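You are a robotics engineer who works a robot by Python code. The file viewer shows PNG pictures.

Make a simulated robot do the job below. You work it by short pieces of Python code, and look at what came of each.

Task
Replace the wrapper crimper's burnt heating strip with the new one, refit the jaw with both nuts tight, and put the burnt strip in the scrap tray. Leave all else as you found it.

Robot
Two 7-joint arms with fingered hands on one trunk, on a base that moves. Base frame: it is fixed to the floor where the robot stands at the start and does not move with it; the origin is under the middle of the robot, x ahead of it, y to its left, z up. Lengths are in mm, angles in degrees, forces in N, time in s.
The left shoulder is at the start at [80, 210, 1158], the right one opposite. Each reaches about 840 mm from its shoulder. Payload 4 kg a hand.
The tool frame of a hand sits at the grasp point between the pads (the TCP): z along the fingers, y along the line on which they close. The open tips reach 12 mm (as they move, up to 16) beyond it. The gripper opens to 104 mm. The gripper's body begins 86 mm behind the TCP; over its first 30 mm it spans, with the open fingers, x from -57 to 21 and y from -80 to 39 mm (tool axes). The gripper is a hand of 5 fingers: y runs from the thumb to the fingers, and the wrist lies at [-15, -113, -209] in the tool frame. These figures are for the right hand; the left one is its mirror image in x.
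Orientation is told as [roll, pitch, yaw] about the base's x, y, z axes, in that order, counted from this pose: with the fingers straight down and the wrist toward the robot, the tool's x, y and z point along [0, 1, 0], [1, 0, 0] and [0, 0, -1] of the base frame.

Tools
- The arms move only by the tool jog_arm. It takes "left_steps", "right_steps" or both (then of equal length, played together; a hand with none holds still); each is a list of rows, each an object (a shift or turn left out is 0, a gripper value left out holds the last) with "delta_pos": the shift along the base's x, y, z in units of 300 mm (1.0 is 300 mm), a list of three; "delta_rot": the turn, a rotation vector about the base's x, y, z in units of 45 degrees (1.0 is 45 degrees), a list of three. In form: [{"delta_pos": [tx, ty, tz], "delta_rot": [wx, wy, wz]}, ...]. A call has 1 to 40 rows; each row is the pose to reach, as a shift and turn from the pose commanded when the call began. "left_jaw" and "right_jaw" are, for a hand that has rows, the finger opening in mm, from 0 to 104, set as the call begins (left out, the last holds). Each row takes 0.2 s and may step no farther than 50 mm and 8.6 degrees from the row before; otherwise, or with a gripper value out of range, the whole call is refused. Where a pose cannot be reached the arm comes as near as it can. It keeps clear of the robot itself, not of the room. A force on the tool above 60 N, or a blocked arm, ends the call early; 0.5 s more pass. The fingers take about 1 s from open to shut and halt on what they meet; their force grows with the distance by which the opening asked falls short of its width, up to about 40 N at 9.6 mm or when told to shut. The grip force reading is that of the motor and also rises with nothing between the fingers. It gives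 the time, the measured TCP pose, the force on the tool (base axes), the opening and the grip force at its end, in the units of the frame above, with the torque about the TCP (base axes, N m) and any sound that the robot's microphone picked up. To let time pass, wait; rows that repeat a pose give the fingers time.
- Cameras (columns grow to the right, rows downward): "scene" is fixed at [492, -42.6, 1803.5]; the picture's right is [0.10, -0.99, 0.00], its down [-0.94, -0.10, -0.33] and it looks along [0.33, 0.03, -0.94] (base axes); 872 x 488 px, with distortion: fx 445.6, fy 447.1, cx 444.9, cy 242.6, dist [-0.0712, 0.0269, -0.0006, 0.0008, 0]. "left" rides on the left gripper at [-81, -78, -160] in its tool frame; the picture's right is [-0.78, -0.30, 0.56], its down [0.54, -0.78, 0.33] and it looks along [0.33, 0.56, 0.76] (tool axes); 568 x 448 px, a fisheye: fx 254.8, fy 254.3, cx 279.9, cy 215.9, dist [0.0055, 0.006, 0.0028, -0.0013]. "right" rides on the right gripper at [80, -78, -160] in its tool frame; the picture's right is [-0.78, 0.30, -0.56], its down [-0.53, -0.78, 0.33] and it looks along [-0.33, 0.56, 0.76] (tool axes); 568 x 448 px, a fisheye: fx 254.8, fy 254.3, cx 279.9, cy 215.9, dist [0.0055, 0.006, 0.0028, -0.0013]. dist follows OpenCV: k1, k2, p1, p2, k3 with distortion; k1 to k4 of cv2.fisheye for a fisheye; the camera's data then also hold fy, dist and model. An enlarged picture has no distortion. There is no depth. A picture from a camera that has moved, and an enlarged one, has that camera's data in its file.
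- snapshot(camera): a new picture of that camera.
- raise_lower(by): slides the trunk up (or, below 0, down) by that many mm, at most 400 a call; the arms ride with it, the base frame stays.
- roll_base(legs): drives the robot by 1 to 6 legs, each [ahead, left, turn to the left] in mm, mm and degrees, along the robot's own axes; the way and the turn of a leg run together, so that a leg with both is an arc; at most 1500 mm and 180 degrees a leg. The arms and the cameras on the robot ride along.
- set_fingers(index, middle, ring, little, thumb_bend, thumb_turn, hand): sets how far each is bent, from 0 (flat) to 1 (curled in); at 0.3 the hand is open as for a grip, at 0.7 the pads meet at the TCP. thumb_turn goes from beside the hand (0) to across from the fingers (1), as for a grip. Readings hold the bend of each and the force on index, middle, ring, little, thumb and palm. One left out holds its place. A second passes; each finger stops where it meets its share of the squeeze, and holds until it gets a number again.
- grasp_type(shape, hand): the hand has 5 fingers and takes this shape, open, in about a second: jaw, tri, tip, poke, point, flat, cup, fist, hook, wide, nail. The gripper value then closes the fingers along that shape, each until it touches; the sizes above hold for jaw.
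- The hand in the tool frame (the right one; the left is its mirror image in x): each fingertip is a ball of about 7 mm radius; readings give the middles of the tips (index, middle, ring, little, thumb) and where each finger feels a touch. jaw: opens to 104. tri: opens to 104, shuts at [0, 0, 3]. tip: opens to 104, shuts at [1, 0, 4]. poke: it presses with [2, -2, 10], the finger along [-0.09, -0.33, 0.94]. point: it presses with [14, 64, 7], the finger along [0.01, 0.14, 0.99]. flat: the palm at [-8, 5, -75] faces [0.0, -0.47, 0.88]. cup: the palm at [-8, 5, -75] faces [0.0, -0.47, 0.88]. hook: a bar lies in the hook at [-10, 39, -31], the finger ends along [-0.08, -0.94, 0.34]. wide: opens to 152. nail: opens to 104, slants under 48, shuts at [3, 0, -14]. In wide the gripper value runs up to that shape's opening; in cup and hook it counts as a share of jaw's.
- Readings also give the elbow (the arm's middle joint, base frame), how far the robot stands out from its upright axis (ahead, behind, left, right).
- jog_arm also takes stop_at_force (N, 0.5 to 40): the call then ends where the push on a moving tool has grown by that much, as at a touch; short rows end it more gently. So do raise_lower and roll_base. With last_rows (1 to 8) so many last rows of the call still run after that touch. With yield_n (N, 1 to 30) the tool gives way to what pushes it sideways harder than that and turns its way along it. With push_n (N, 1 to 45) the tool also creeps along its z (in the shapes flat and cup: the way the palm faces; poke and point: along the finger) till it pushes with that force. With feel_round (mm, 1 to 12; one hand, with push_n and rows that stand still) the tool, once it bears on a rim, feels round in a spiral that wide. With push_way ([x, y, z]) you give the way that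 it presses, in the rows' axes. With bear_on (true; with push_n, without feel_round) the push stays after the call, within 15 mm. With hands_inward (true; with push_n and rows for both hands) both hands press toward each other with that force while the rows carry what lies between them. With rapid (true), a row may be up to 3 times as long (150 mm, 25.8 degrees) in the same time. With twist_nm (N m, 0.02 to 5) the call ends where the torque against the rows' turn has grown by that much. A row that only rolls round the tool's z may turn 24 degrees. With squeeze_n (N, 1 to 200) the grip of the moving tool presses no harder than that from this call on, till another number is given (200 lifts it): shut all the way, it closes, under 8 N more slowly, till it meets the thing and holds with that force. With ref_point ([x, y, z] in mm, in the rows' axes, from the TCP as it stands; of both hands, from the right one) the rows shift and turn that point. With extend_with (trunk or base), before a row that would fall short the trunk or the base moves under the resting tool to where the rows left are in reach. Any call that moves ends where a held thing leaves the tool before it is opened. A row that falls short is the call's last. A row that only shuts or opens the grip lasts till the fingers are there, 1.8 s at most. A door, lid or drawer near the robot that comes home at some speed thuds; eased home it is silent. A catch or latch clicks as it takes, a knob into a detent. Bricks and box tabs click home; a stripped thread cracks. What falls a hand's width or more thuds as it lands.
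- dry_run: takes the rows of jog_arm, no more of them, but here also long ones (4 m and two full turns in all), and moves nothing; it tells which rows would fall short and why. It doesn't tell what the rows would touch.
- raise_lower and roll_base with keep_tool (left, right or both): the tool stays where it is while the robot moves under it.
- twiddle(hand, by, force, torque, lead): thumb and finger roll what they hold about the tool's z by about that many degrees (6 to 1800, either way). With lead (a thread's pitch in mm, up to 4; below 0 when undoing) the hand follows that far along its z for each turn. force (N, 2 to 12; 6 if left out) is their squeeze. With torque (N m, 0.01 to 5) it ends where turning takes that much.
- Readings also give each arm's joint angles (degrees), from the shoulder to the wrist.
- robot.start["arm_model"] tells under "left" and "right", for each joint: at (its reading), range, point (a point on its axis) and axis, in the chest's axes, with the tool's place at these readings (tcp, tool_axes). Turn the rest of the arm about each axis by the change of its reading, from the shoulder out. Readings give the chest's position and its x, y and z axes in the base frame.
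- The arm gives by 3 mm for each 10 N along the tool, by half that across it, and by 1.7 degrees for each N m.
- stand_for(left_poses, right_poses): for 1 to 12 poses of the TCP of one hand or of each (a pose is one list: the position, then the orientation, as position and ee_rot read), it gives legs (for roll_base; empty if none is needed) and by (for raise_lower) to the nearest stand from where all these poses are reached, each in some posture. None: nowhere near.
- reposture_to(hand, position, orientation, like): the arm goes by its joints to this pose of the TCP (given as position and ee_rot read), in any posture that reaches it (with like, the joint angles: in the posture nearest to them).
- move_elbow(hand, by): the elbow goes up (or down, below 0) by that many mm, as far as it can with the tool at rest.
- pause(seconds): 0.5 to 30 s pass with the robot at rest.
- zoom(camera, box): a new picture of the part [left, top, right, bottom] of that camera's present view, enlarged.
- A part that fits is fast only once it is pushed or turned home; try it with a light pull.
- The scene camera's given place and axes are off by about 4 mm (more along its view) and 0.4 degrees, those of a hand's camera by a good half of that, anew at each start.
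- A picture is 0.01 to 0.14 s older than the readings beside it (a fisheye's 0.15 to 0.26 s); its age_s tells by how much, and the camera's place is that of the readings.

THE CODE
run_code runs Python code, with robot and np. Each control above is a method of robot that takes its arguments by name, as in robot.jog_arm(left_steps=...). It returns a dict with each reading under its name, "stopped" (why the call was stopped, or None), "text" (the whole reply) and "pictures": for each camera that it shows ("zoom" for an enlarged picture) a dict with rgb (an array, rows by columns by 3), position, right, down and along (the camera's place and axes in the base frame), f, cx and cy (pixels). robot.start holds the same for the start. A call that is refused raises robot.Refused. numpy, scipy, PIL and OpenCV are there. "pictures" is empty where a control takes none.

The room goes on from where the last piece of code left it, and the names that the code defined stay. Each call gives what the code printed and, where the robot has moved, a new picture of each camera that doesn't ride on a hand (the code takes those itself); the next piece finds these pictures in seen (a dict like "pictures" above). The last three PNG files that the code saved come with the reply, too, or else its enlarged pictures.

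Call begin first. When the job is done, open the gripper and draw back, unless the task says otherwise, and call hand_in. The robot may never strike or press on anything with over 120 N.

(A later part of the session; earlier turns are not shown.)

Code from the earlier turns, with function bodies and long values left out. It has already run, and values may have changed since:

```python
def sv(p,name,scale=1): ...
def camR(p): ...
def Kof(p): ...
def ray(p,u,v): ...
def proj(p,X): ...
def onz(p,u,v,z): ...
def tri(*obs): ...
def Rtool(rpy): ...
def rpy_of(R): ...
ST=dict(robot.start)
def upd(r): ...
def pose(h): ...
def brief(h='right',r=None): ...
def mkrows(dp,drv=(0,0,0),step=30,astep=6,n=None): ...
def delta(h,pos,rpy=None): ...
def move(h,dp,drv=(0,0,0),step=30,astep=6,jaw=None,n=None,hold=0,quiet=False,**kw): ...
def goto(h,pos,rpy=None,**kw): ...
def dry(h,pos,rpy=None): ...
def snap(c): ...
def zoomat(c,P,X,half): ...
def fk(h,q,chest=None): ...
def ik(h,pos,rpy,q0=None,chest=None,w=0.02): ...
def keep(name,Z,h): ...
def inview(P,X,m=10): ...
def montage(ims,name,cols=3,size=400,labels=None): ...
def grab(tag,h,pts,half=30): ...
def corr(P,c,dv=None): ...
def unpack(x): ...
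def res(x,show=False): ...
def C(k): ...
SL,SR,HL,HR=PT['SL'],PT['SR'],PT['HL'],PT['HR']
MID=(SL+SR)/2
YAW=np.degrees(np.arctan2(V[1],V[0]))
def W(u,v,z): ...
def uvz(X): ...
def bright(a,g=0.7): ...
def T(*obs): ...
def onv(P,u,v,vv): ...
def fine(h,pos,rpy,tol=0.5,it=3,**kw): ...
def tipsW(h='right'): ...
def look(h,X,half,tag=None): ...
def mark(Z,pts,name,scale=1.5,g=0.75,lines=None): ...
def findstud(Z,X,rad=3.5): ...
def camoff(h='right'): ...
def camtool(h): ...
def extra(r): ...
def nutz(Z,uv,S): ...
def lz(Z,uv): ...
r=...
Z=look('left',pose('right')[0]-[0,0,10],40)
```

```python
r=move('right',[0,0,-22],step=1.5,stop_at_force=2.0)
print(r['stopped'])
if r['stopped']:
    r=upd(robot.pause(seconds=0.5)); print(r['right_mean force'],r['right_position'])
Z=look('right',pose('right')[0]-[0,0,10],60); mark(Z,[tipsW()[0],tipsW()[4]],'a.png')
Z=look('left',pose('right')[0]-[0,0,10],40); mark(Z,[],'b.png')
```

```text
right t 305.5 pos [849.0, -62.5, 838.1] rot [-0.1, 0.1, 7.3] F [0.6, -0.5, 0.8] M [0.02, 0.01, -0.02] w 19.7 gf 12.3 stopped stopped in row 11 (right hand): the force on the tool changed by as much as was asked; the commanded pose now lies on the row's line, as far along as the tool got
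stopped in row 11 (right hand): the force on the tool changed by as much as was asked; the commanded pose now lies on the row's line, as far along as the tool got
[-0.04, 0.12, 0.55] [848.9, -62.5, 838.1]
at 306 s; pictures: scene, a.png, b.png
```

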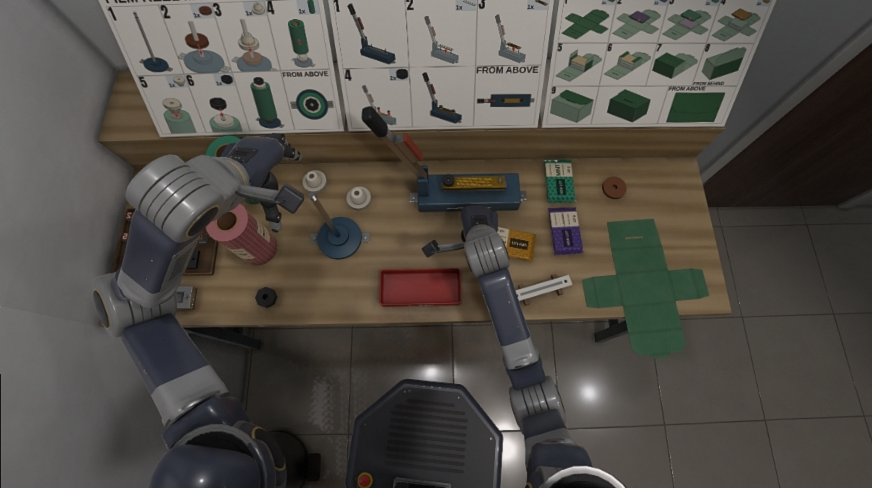

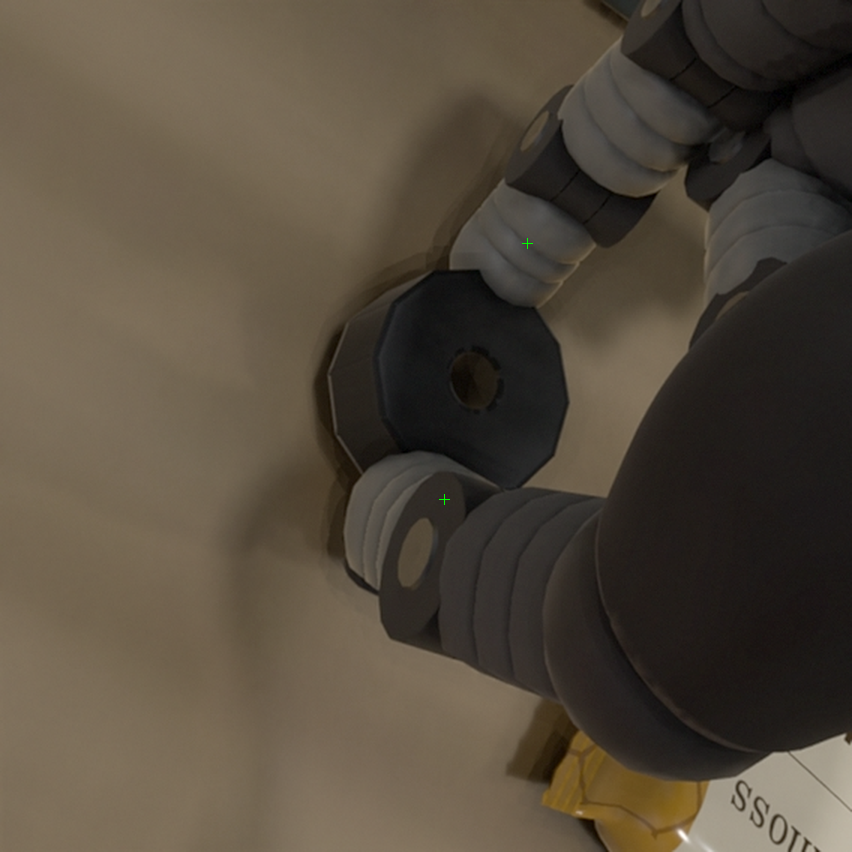

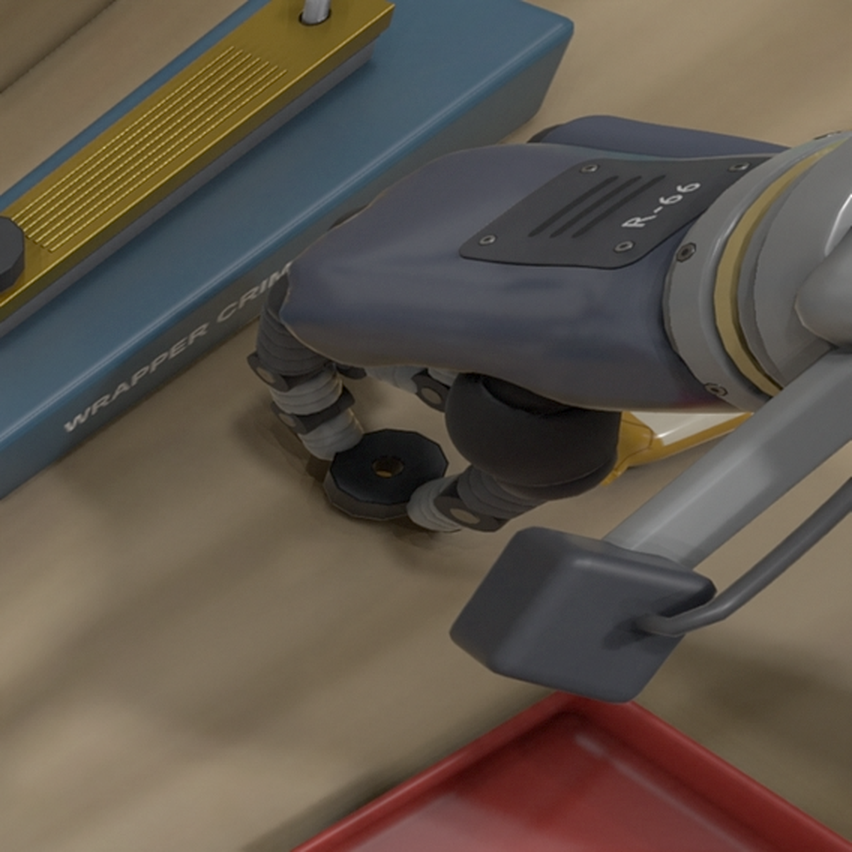

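```python
move('right',[0,0,0],n=1,hold=3,jaw=42,quiet=True)
move('right',[0,0,30],step=8,hold=1)
NR_park=np.array([848.5,-62.3,836.])
Z=look('right',NR_park,40,'PK1'); mark(Z,[NR_park],'c.png',scale=1)
goto('right',[860,-40,960],[0,0,YAW],quiet=True)
goto('right',[SL[0]+1,SL[1],945],[0,0,YAW-3],step=20,hold=1)
goto('right',[SL[0]+1,SL[1],930],[0,0,YAW-3],step=8,hold=2)
Z=look('right',SL,55); mark(Z,[SL,tipsW()[0],tipsW()[4]],'a.png')
P=snap('left'); sv(P,'b.png',1.5)
```

```text
right t 309.1 pos [849.8, -62.8, 867.6] rot [-0.1, 0.0, 7.3] F [-0.6, -0.1, 0.7] M [-0.03, 0.0, -0.01] w 41.3 gf 0.0 stopped None
right t 312.2 pos [947.9, -3.2, 943.9] rot [-0.4, -0.3, 3.9] F [0.0, -0.4, -0.4] M [0.01, -0.01, 0.02] w 41.3 gf 0.0 stopped None
right t 313.4 pos [945.9, -4.6, 931.2] rot [0.1, -0.2, 4.4] F [-0.1, 0.1, -0.4] M [0.04, 0.0, 0.01] w 41.3 gf 0.1 stopped None
at 313 s; pictures: scene, c.png, a.png, b.png
```

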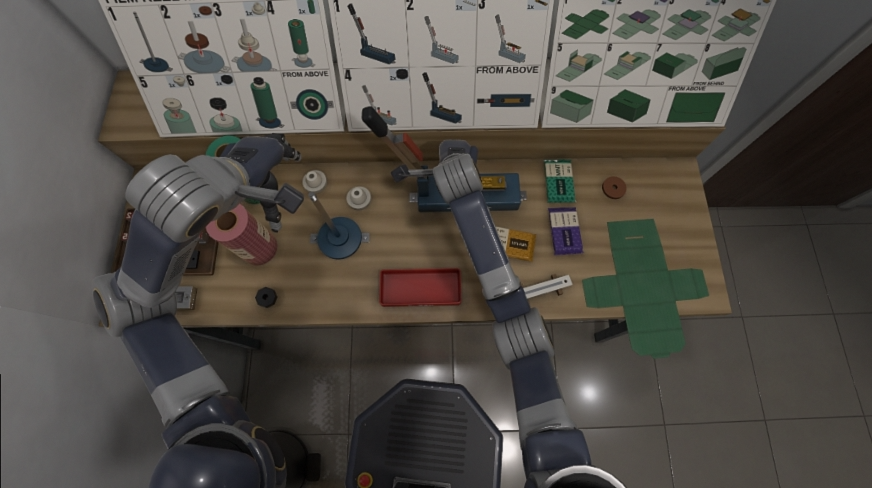

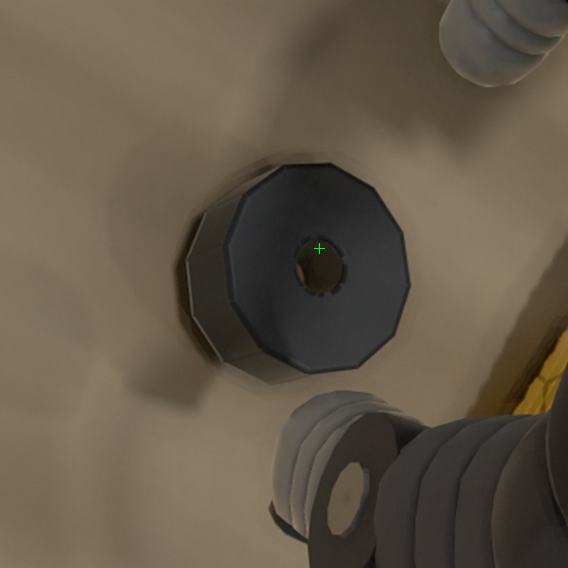

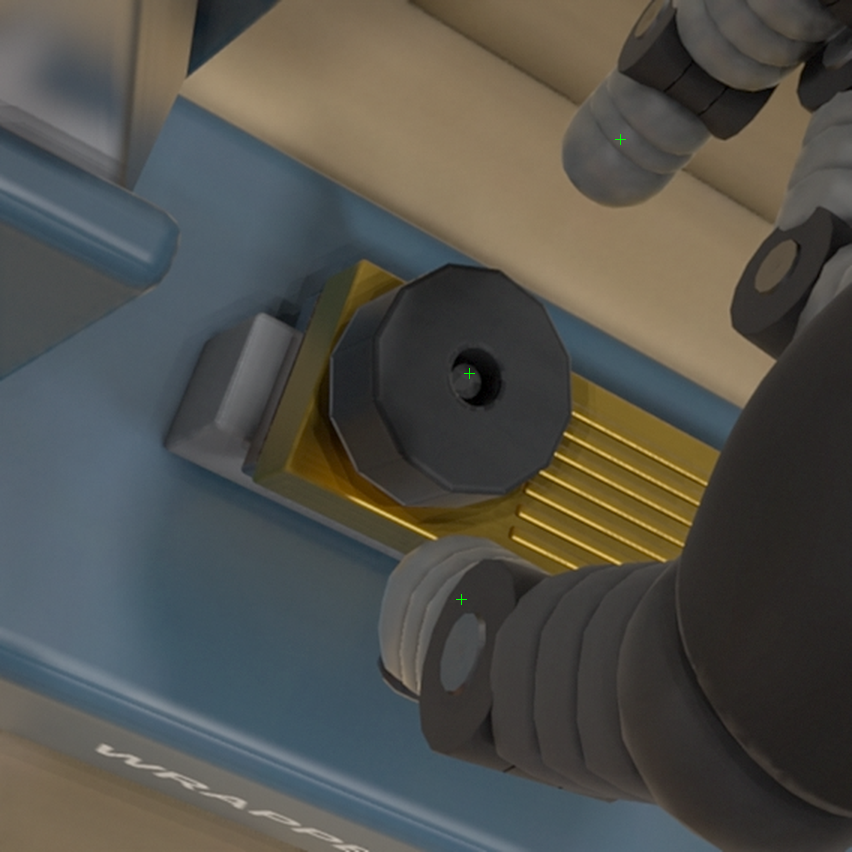

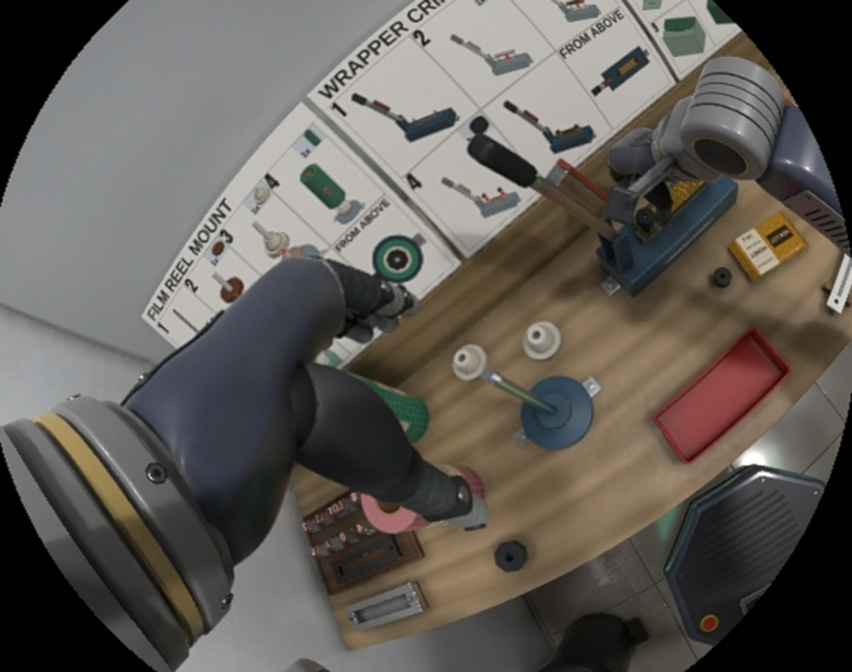

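```python
move('right',[0.5,0,-20],step=5,stop_at_force=3,jaw=38,hold=1)
move('right',[0,0,0],[0,0,-5],astep=2.5,stop_at_force=3)
Z=look('left',W(110,-20,1010),60); mark(Z,[],'a.png')
r=move('right',[0,0,0],[0,0,45],astep=3,stop_at_force=3)
if not r['stopped']:
    r=move('right',[0,0,0],[0,0,16],astep=2,stop_at_force=2.5)
Z=look('left',W(100,0,980),55); mark(Z,[],'b.png')
P=snap('scene'); P['hand']='scene'; Z=keep('tmp',zoomat('scene',P,W(90,0,1000),80),'scene'); mark(Z,[],'c.png',scale=1)
```

```text
right t 314.8 pos [948.9, -5.1, 910.7] rot [0.1, -0.2, 4.4] F [-0.6, 0.5, 0.4] M [0.01, 0.01, 0.0] w 37.7 gf 0.0 stopped None
right t 315.7 pos [948.9, -4.1, 911.8] rot [0.0, 0.0, -0.6] F [-0.4, 0.1, -0.3] M [0.02, -0.01, 0.03] w 37.7 gf 0.0 stopped None
right t 319.1 pos [949.2, -5.0, 911.7] rot [0.1, 0.1, 44.5] F [0.1, -0.3, 0.6] M [0.01, 0.01, 0.02] w 37.7 gf 0.2 stopped None
right t 321.1 pos [948.4, -3.8, 911.8] rot [0.4, 0.2, 60.4] F [-0.6, 0.5, -0.3] M [-0.01, 0.0, -0.01] w 37.7 gf 0.1 stopped None
at 321 s; pictures: scene, a.png, b.png, c.png
```

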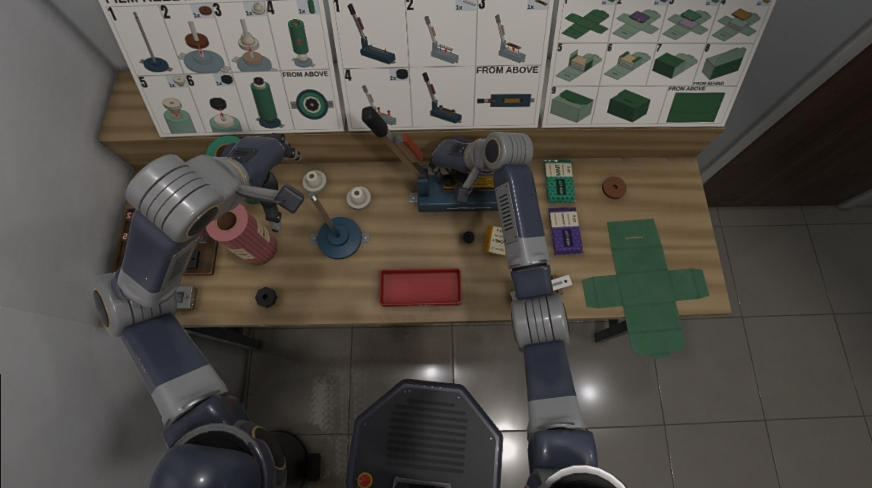

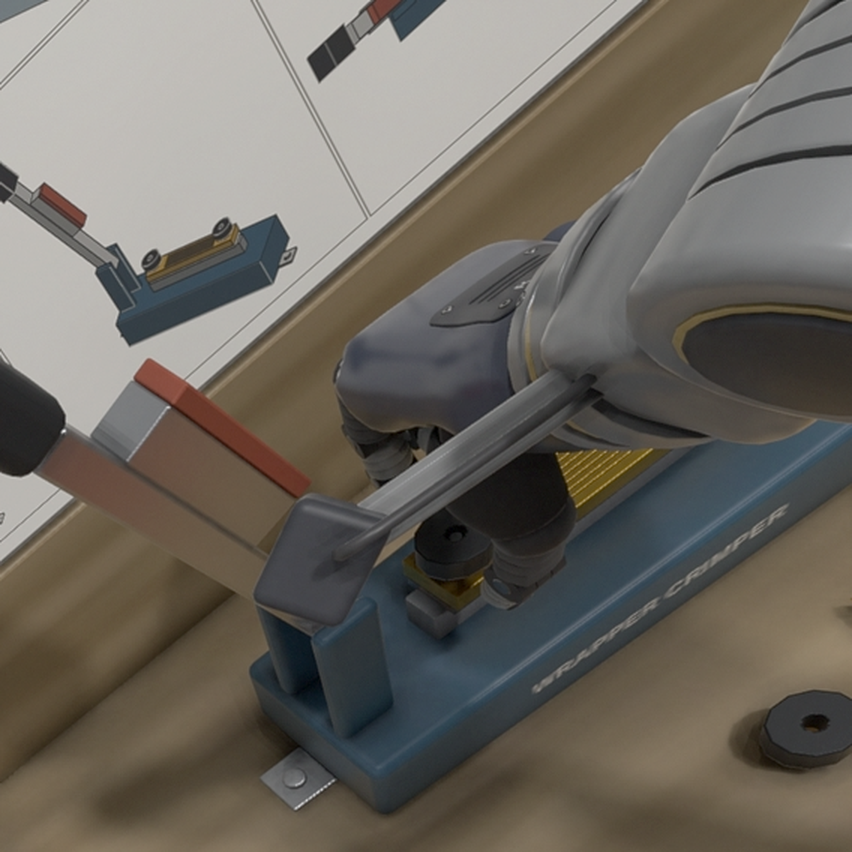

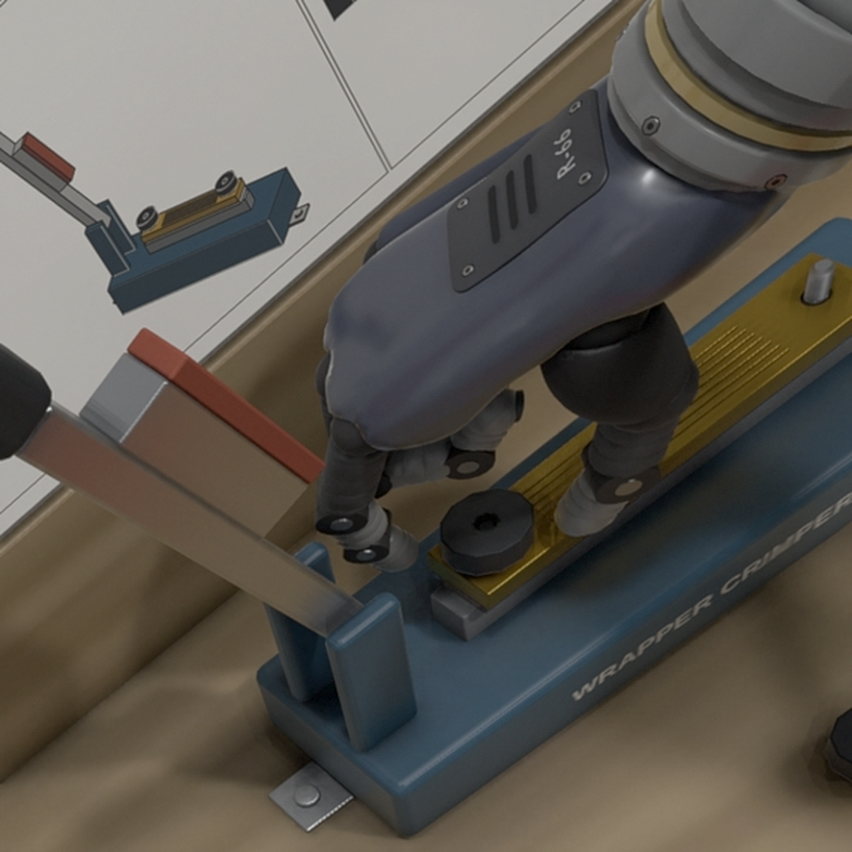

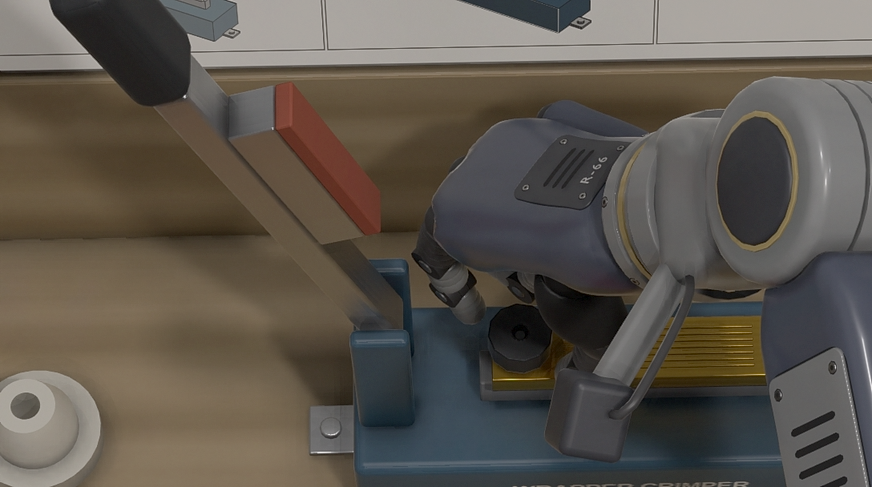

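```python
ims=[]
zc=910.5
for i in range(3):
    dp,drv=delta('right',[SL[0]+1.8,SL[1]-0.3,zc],[0,0,0])
    move('right',dp,drv,astep=7,jaw=36,hold=1,quiet=True)
    r=upd(robot.twiddle(hand='right',by=-420,force=8 if i==0 else 7,lead=-1.25)); extra(r); brief()
    Z=look('left',SL,25); ims.append(bright(Z['rgb']))
    zc+=1.2
    if r['stopped'] or r['right_grip_force']>1: break
montage(ims,'b.png',cols=3,size=500)
Z=look('right',SL,45); mark(Z,[SL,tipsW()[0],tipsW()[4]],'a.png')
```

```text
fingers rolled: -420.0|strokes: 7 | stopped: None
right t 392.3 pos [947.3, -2.5, 909.6] rot [-0.4, 1.0, 59.7] F [0.5, 0.1, -1.3] M [0.02, -0.02, 0.01] w 29.1 gf 0.0 stopped None
fingers rolled: -420.0|strokes: 7 | stopped: None
right t 461.4 pos [947.8, -2.1, 915.0] rot [-0.3, 0.2, 60.3] F [0.2, 0.2, 0.5] M [-0.01, 0.0, 0.0] w 27.4 gf 0.1 stopped None
fingers rolled: -420.0|strokes: 7 | stopped: None
right t 530.6 pos [949.8, -1.1, 915.6] rot [-0.4, 0.1, 59.0] F [-0.6, 0.5, 0.4] M [-0.01, 0.0, 0.03] w 31.9 gf 0.1 stopped None
at 531 s; pictures: scene, b.png, a.png
```

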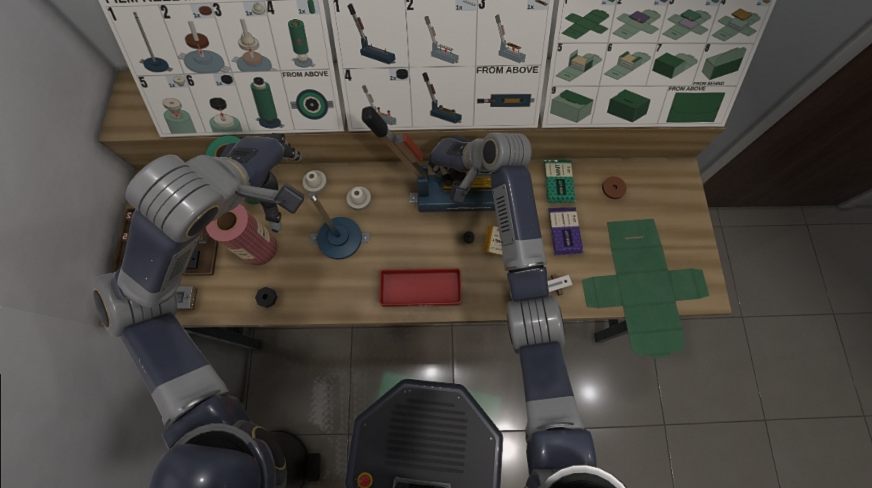

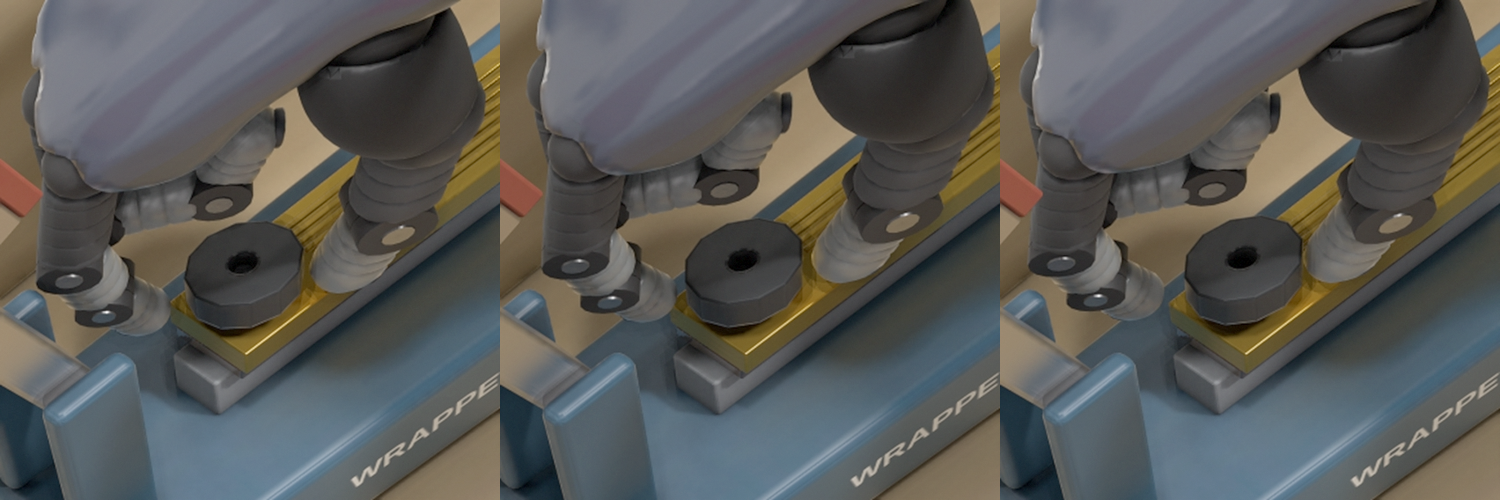

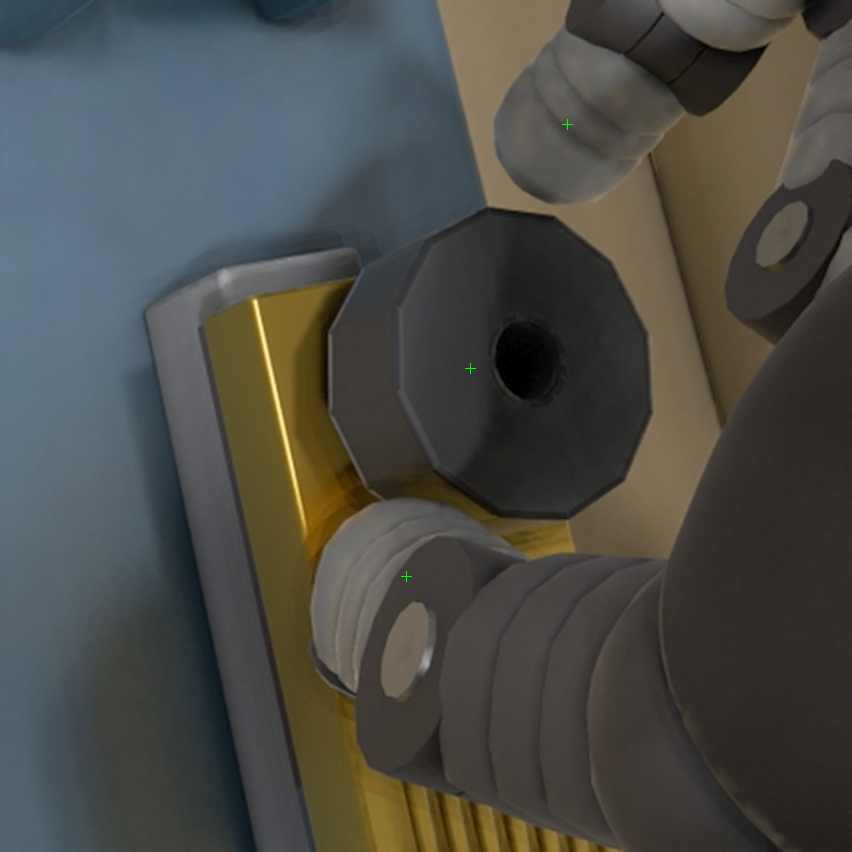

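```python
ims=[]
zc=913.8
for i in range(2):
    dp,drv=delta('right',[SL[0]+1.8,SL[1]+0.3,zc],[0,0,0])
    move('right',dp,drv,astep=7,jaw=36,hold=1,quiet=True)
    r=upd(robot.twiddle(hand='right',by=-420,force=7,lead=-1.25)); extra(r); brief()
    Z=look('left',SL,25); ims.append(bright(Z['rgb']))
    zc+=1.0
    if r['stopped'] or r['right_grip_force']>1: break
if r['stopped'] and 'still held' in r['stopped']:
    move('right',[0,0,0],n=1,hold=2,squeeze_n=9)
    move('right',[0,0,18],step=3,stop_at_force=4)
    Z=look('left',SL,25); ims.append(bright(Z['rgb']))
montage(ims,'b.png',cols=3,size=500)
Z=look('right',SL+[0,0,15],50); mark(Z,[SL,tipsW()[0],tipsW()[4]],'a.png')
print(ST['right_fingertips'],ST.get('right_touch'))
```

```text
fingers rolled: -240.0|strokes: 4|stopped: it has come off its thread and is still held | stopped: it has come off its thread and is still held
right t 567.4 pos [948.7, -3.6, 919.5] rot [0.0, 0.2, 59.9] F [-0.4, 0.1, 0.4] M [0.0, 0.02, 0.01] w 21.1 gf 7.3 stopped it has come off its thread and is still held
right t 568.1 pos [948.7, -3.6, 919.4] rot [0.0, 0.2, 59.9] F [-0.2, 0.1, -0.5] M [-0.02, -0.01, 0.05] w 19.4 gf 9.4 stopped None
right t 569.7 pos [948.0, -2.4, 938.1] rot [0.0, 0.2, 59.9] F [-0.3, -0.2, -0.2] M [0.02, -0.01, 0.03] w 19.5 gf 9.2 stopped None
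[[-0.2, 17.1, 4.2], [-8.3, -1.9, -58.2], [-25.8, -4.3, -66.2], [-37.0, -4.3, -70.1], [1.4, -19.3, 2.8]] [[1.0, 12.7, 4.6], None, None, None, [0.5, -13.0, 2.9]]
at 570 s; pictures: scene, b.png, a.png
```

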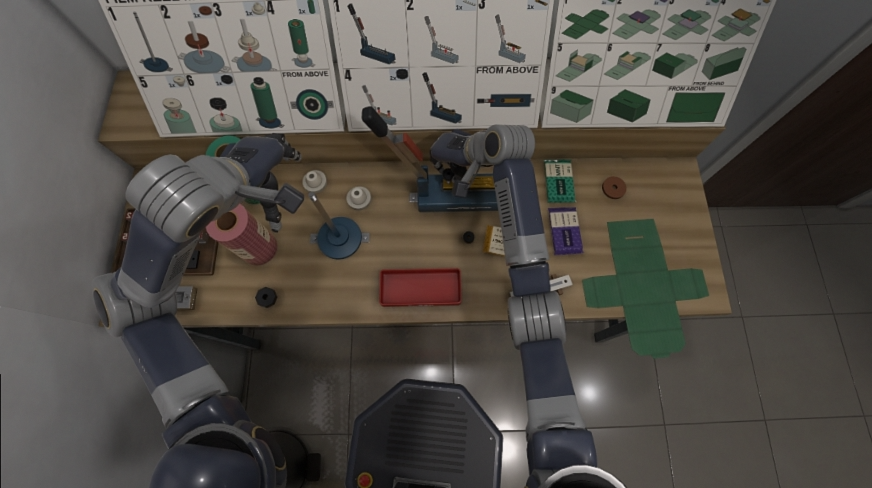

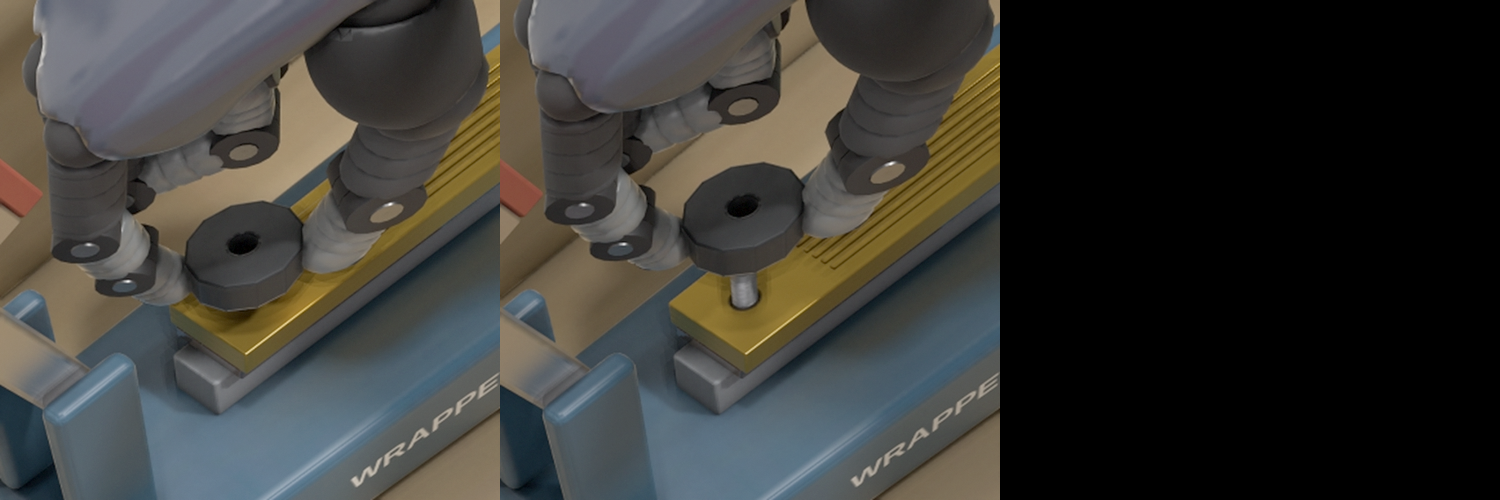

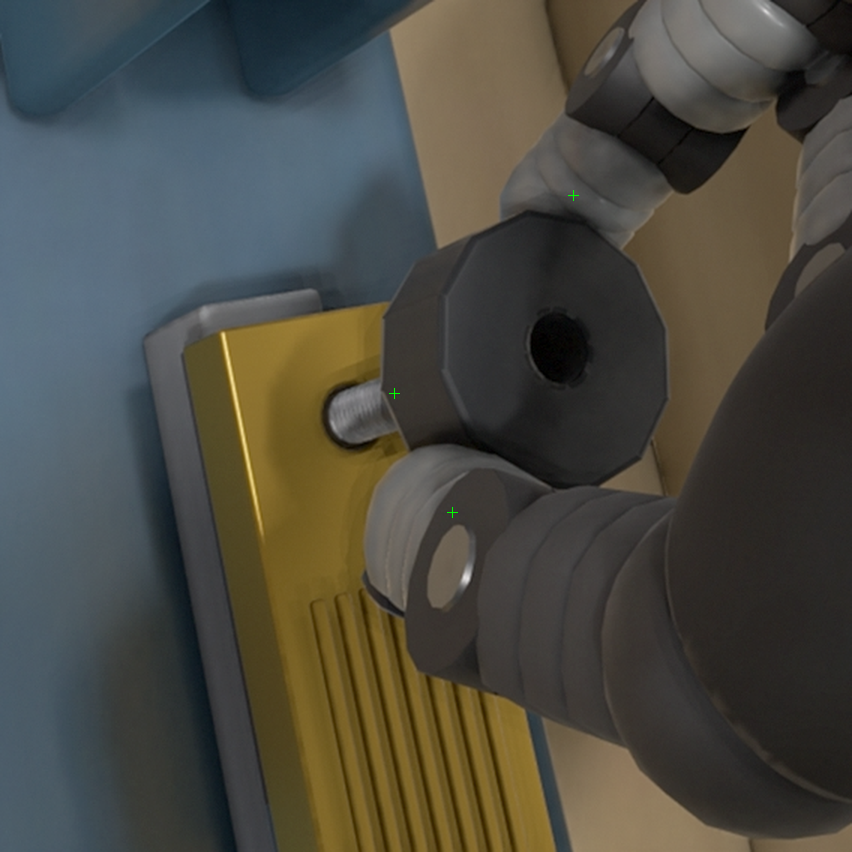

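```python
move('right',[0,0,7],step=4,stop_at_force=4)
goto('right',[890,-15,946],[0,0,30],step=12,astep=4,quiet=True)
goto('right',[842,-12,900],[0,0,YAW],step=12,astep=4,quiet=True)
goto('right',[842,-12,846],[0,0,YAW],step=12,hold=1)
r=move('right',[0,0,-18],step=1.5,stop_at_force=2.0)
Z=look('right',pose('right')[0]-[0,0,10],60); mark(Z,[tipsW()[0],tipsW()[4]],'a.png')
Z=look('left',pose('right')[0]-[0,0,10],40); mark(Z,[],'b.png')
```

```text
right t 570.6 pos [948.1, -2.8, 944.0] rot [0.0, 0.2, 59.9] F [0.0, -0.4, -0.1] M [0.03, -0.03, 0.0] w 19.5 gf 8.9 stopped None
right t 575.7 pos [842.1, -11.4, 847.1] rot [0.0, 0.3, 7.5] F [0.2, -0.3, 0.2] M [0.02, 0.0, 0.01] w 19.4 gf 8.8 stopped None
right t 578.5 pos [841.4, -12.7, 833.8] rot [0.0, 0.2, 7.5] F [0.7, -0.1, 1.0] M [0.0, 0.01, 0.03] w 19.4 gf 8.7 stopped stopped in row 12 (right hand): the force on the tool changed by as much as was asked; the commanded pose now lies on the row's line, as far along as the tool got
at 578 s; pictures: scene, a.png, b.png
```

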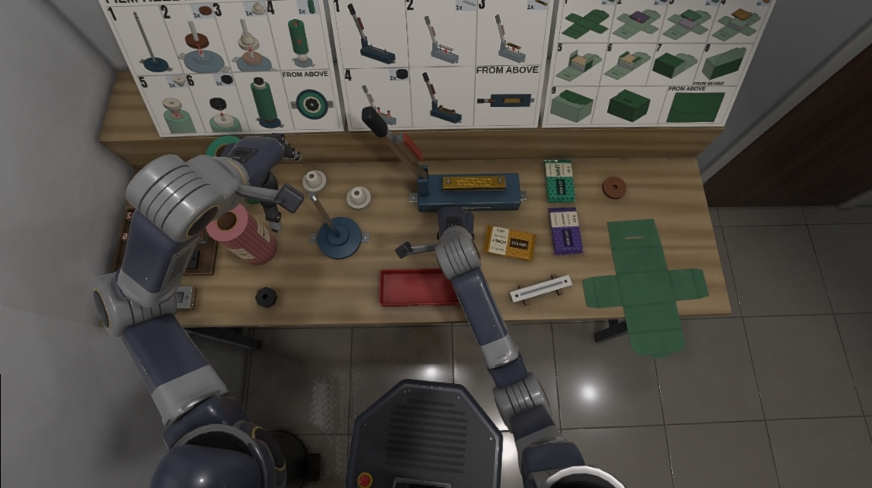

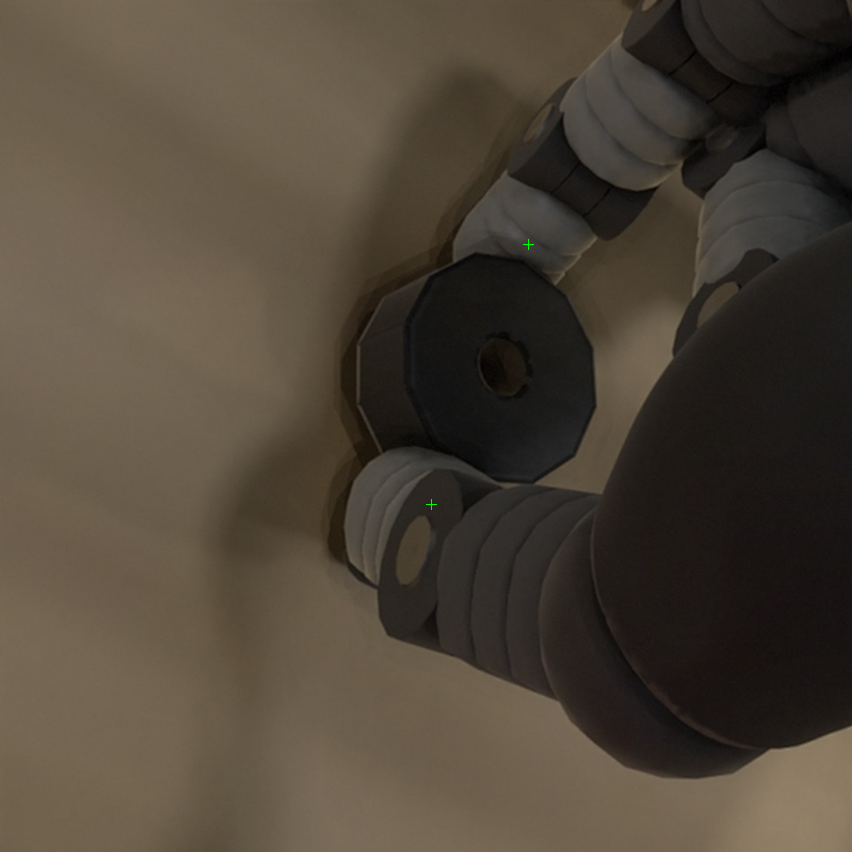

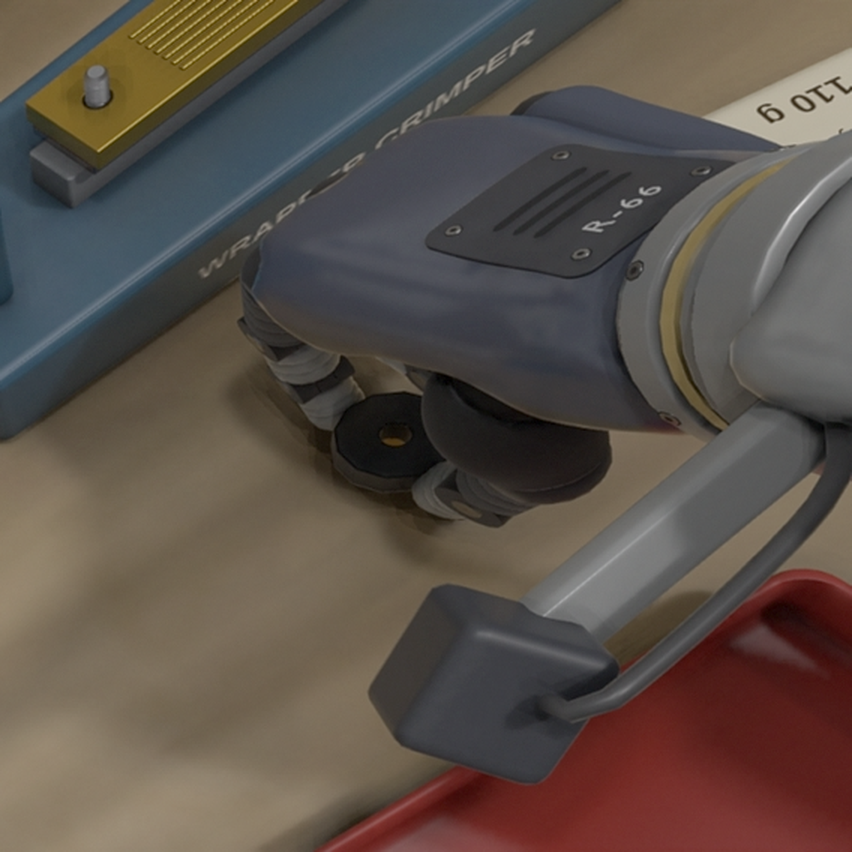

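```python
move('right',[0,0,0],n=1,hold=3,jaw=42,quiet=True)
move('right',[0,0,30],step=8,hold=1)
NL_park=np.array([841.5,-12.5,836.])
Z=look('right',NL_park,40,'PK2'); mark(Z,[NL_park],'c.png',scale=1)
goto('right',[880,-50,965],[0,0,YAW],quiet=True)
for sh in ('jaw','nail','tri'):
    r=upd(robot.grasp_type(shape=sh,hand='right'))
    for w in (40,24,18):
        move('right',[0,0,0],n=1,hold=3,jaw=w,quiet=True); print(sh,w,ST['right_gripper_width'],ST['right_fingertips'])
move('right',[0,0,0],n=1,hold=3,jaw=44,quiet=True)
goto('right',[MID[0]+1,MID[1],935],[0,0,YAW],hold=2,step=20)
P=snap('right'); sv(P,'a.png',1.5)
```

```text
right t 581.7 pos [842.8, -11.5, 861.5] rot [0.0, 0.2, 7.5] F [0.1, -0.1, -0.3] M [-0.02, -0.02, 0.01] w 42.3 gf 0.0 stopped None
jaw 40 40.1 [[6.2, 26.7, 4.2], [-11.3, 27.4, 3.8], [-27.4, 28.1, 1.1], [-42.1, 30.4, -11.9], [0.5, -27.9, 3.3]]
jaw 24 24.9 [[6.0, 18.8, 3.4], [-11.1, 19.3, 4.7], [-27.1, 20.2, 1.3], [-43.2, 22.8, -12.1], [0.0, -19.8, 3.2]]
jaw 18 18.4 [[5.6, 16.6, 3.4], [-10.8, 16.6, 4.0], [-27.4, 17.5, 0.7], [-43.2, 18.9, -11.8], [-0.2, -17.0, 3.1]]
nail 40 40.6 [[2.3, 26.8, -13.8], [-8.7, -4.2, -46.9], [-25.4, -6.6, -55.1], [-36.4, -7.6, -61.0], [1.1, -28.5, -15.3]]
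nail 24 24.7 [[2.0, 18.5, -14.1], [-8.7, -4.2, -46.9], [-25.4, -6.6, -55.1], [-36.0, -8.2, -61.5], [2.1, -20.3, -15.3]]
nail 18 16.8 [[2.8, 15.1, -12.7], [-8.7, -4.2, -46.9], [-25.4, -6.6, -55.1], [-36.5, -7.8, -62.1], [1.6, -16.3, -14.9]]
tri 40 39.8 [[9.5, 26.5, 3.6], [-9.5, 27.2, 4.1], [-25.0, -6.9, -55.3], [-36.5, -7.8, -62.1], [-0.1, -27.4, 3.0]]
tri 24 23.4 [[8.5, 19.0, 3.7], [-9.0, 18.4, 4.6], [-25.0, -6.9, -55.3], [-36.5, -7.8, -62.1], [0.0, -19.7, 2.6]]
tri 18 18.6 [[9.1, 15.5, 3.8], [-8.5, 16.3, 3.9], [-25.0, -6.9, -55.3], [-36.5, -7.8, -62.1], [0.6, -16.8, 2.7]]
right t 605.5 pos [955.9, -62.2, 934.9] rot [0.1, 0.0, 7.0] F [0.3, -0.2, 0.0] M [-0.01, 0.01, 0.02] w 43.5 gf 0.1 stopped None
at 606 s; pictures: scene, c.png, a.png
```

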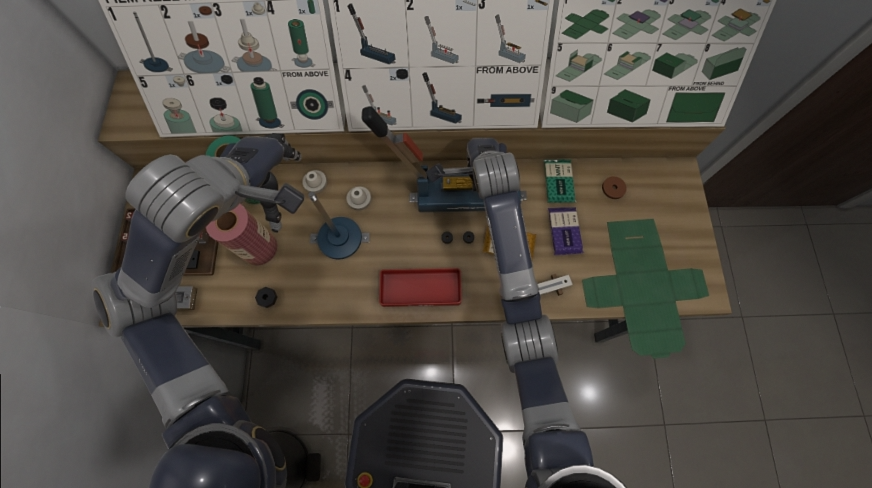

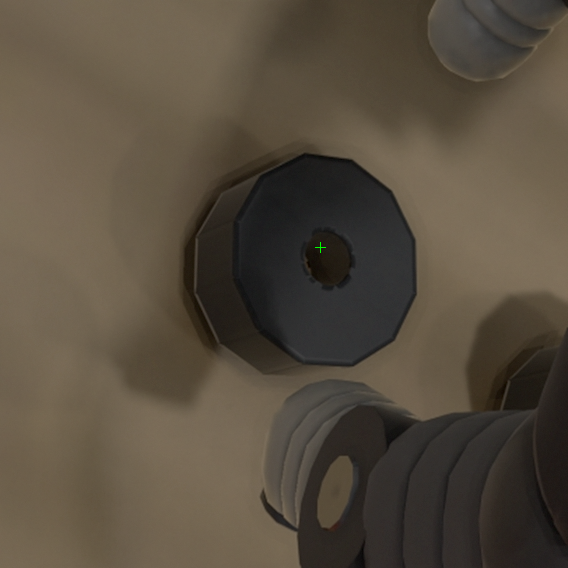

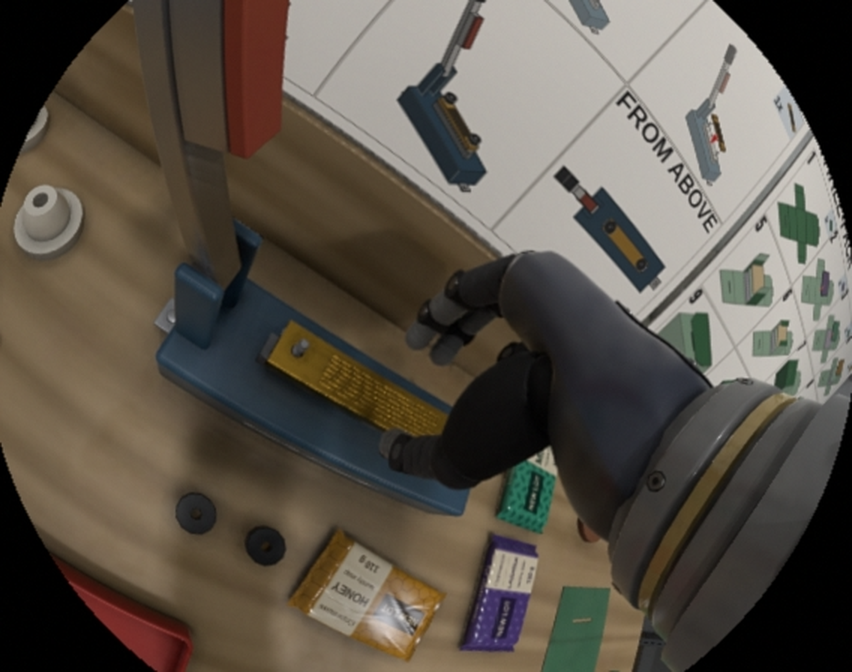

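```python
move('right',[-0.8,0.3,-38],step=6,hold=2,stop_at_force=3)
Z=look('right',W(20,0,897),75); mark(Z,[SL,SR]+list(tipsW()[[0,1,4]]),'a.png')
move('right',[0,0,0],n=1,hold=6,jaw=0,squeeze_n=14)
r=upd(robot.pause(seconds=0.5)); print(r['right_mean force'],r['right_fingertips'],r['right_touch'],r['right_finger forces'])
Z=look('right',W(20,0,897),75,'JG0'); mark(Z,[SL,SR]+list(tipsW()[[0,1,4]]),'b.png')
Z=look('left',W(0,0,897),45); mark(Z,[],'c.png')
```

```text
right t 607.6 pos [953.9, -62.6, 895.7] rot [0.0, 0.0, 7.0] F [0.1, 0.1, -0.8] M [-0.06, -0.01, 0.02] w 43.5 gf 0.0 stopped None
right t 610.4 pos [954.5, -61.4, 896.3] rot [0.0, -0.1, 7.0] F [2.3, 0.4, -0.2] M [0.03, -0.04, -0.02] w 23.4 gf 14.3 stopped None
[1.32, 0.05, -0.17] [[9.0, 19.1, 3.7], [-8.3, 18.7, 3.9], [-25.3, -4.5, -65.5], [-37.1, -5.9, -70.1], [0.5, -18.8, 3.1]] [[8.4, 13.9, 4.0], [-9.0, 15.3, 4.2], None, None, [0.4, -13.1, 3.3]] [7.6, 7.1, 0.0, 0.0, 12.7, 0.1]
at 611 s; pictures: scene, a.png, b.png, c.png
```

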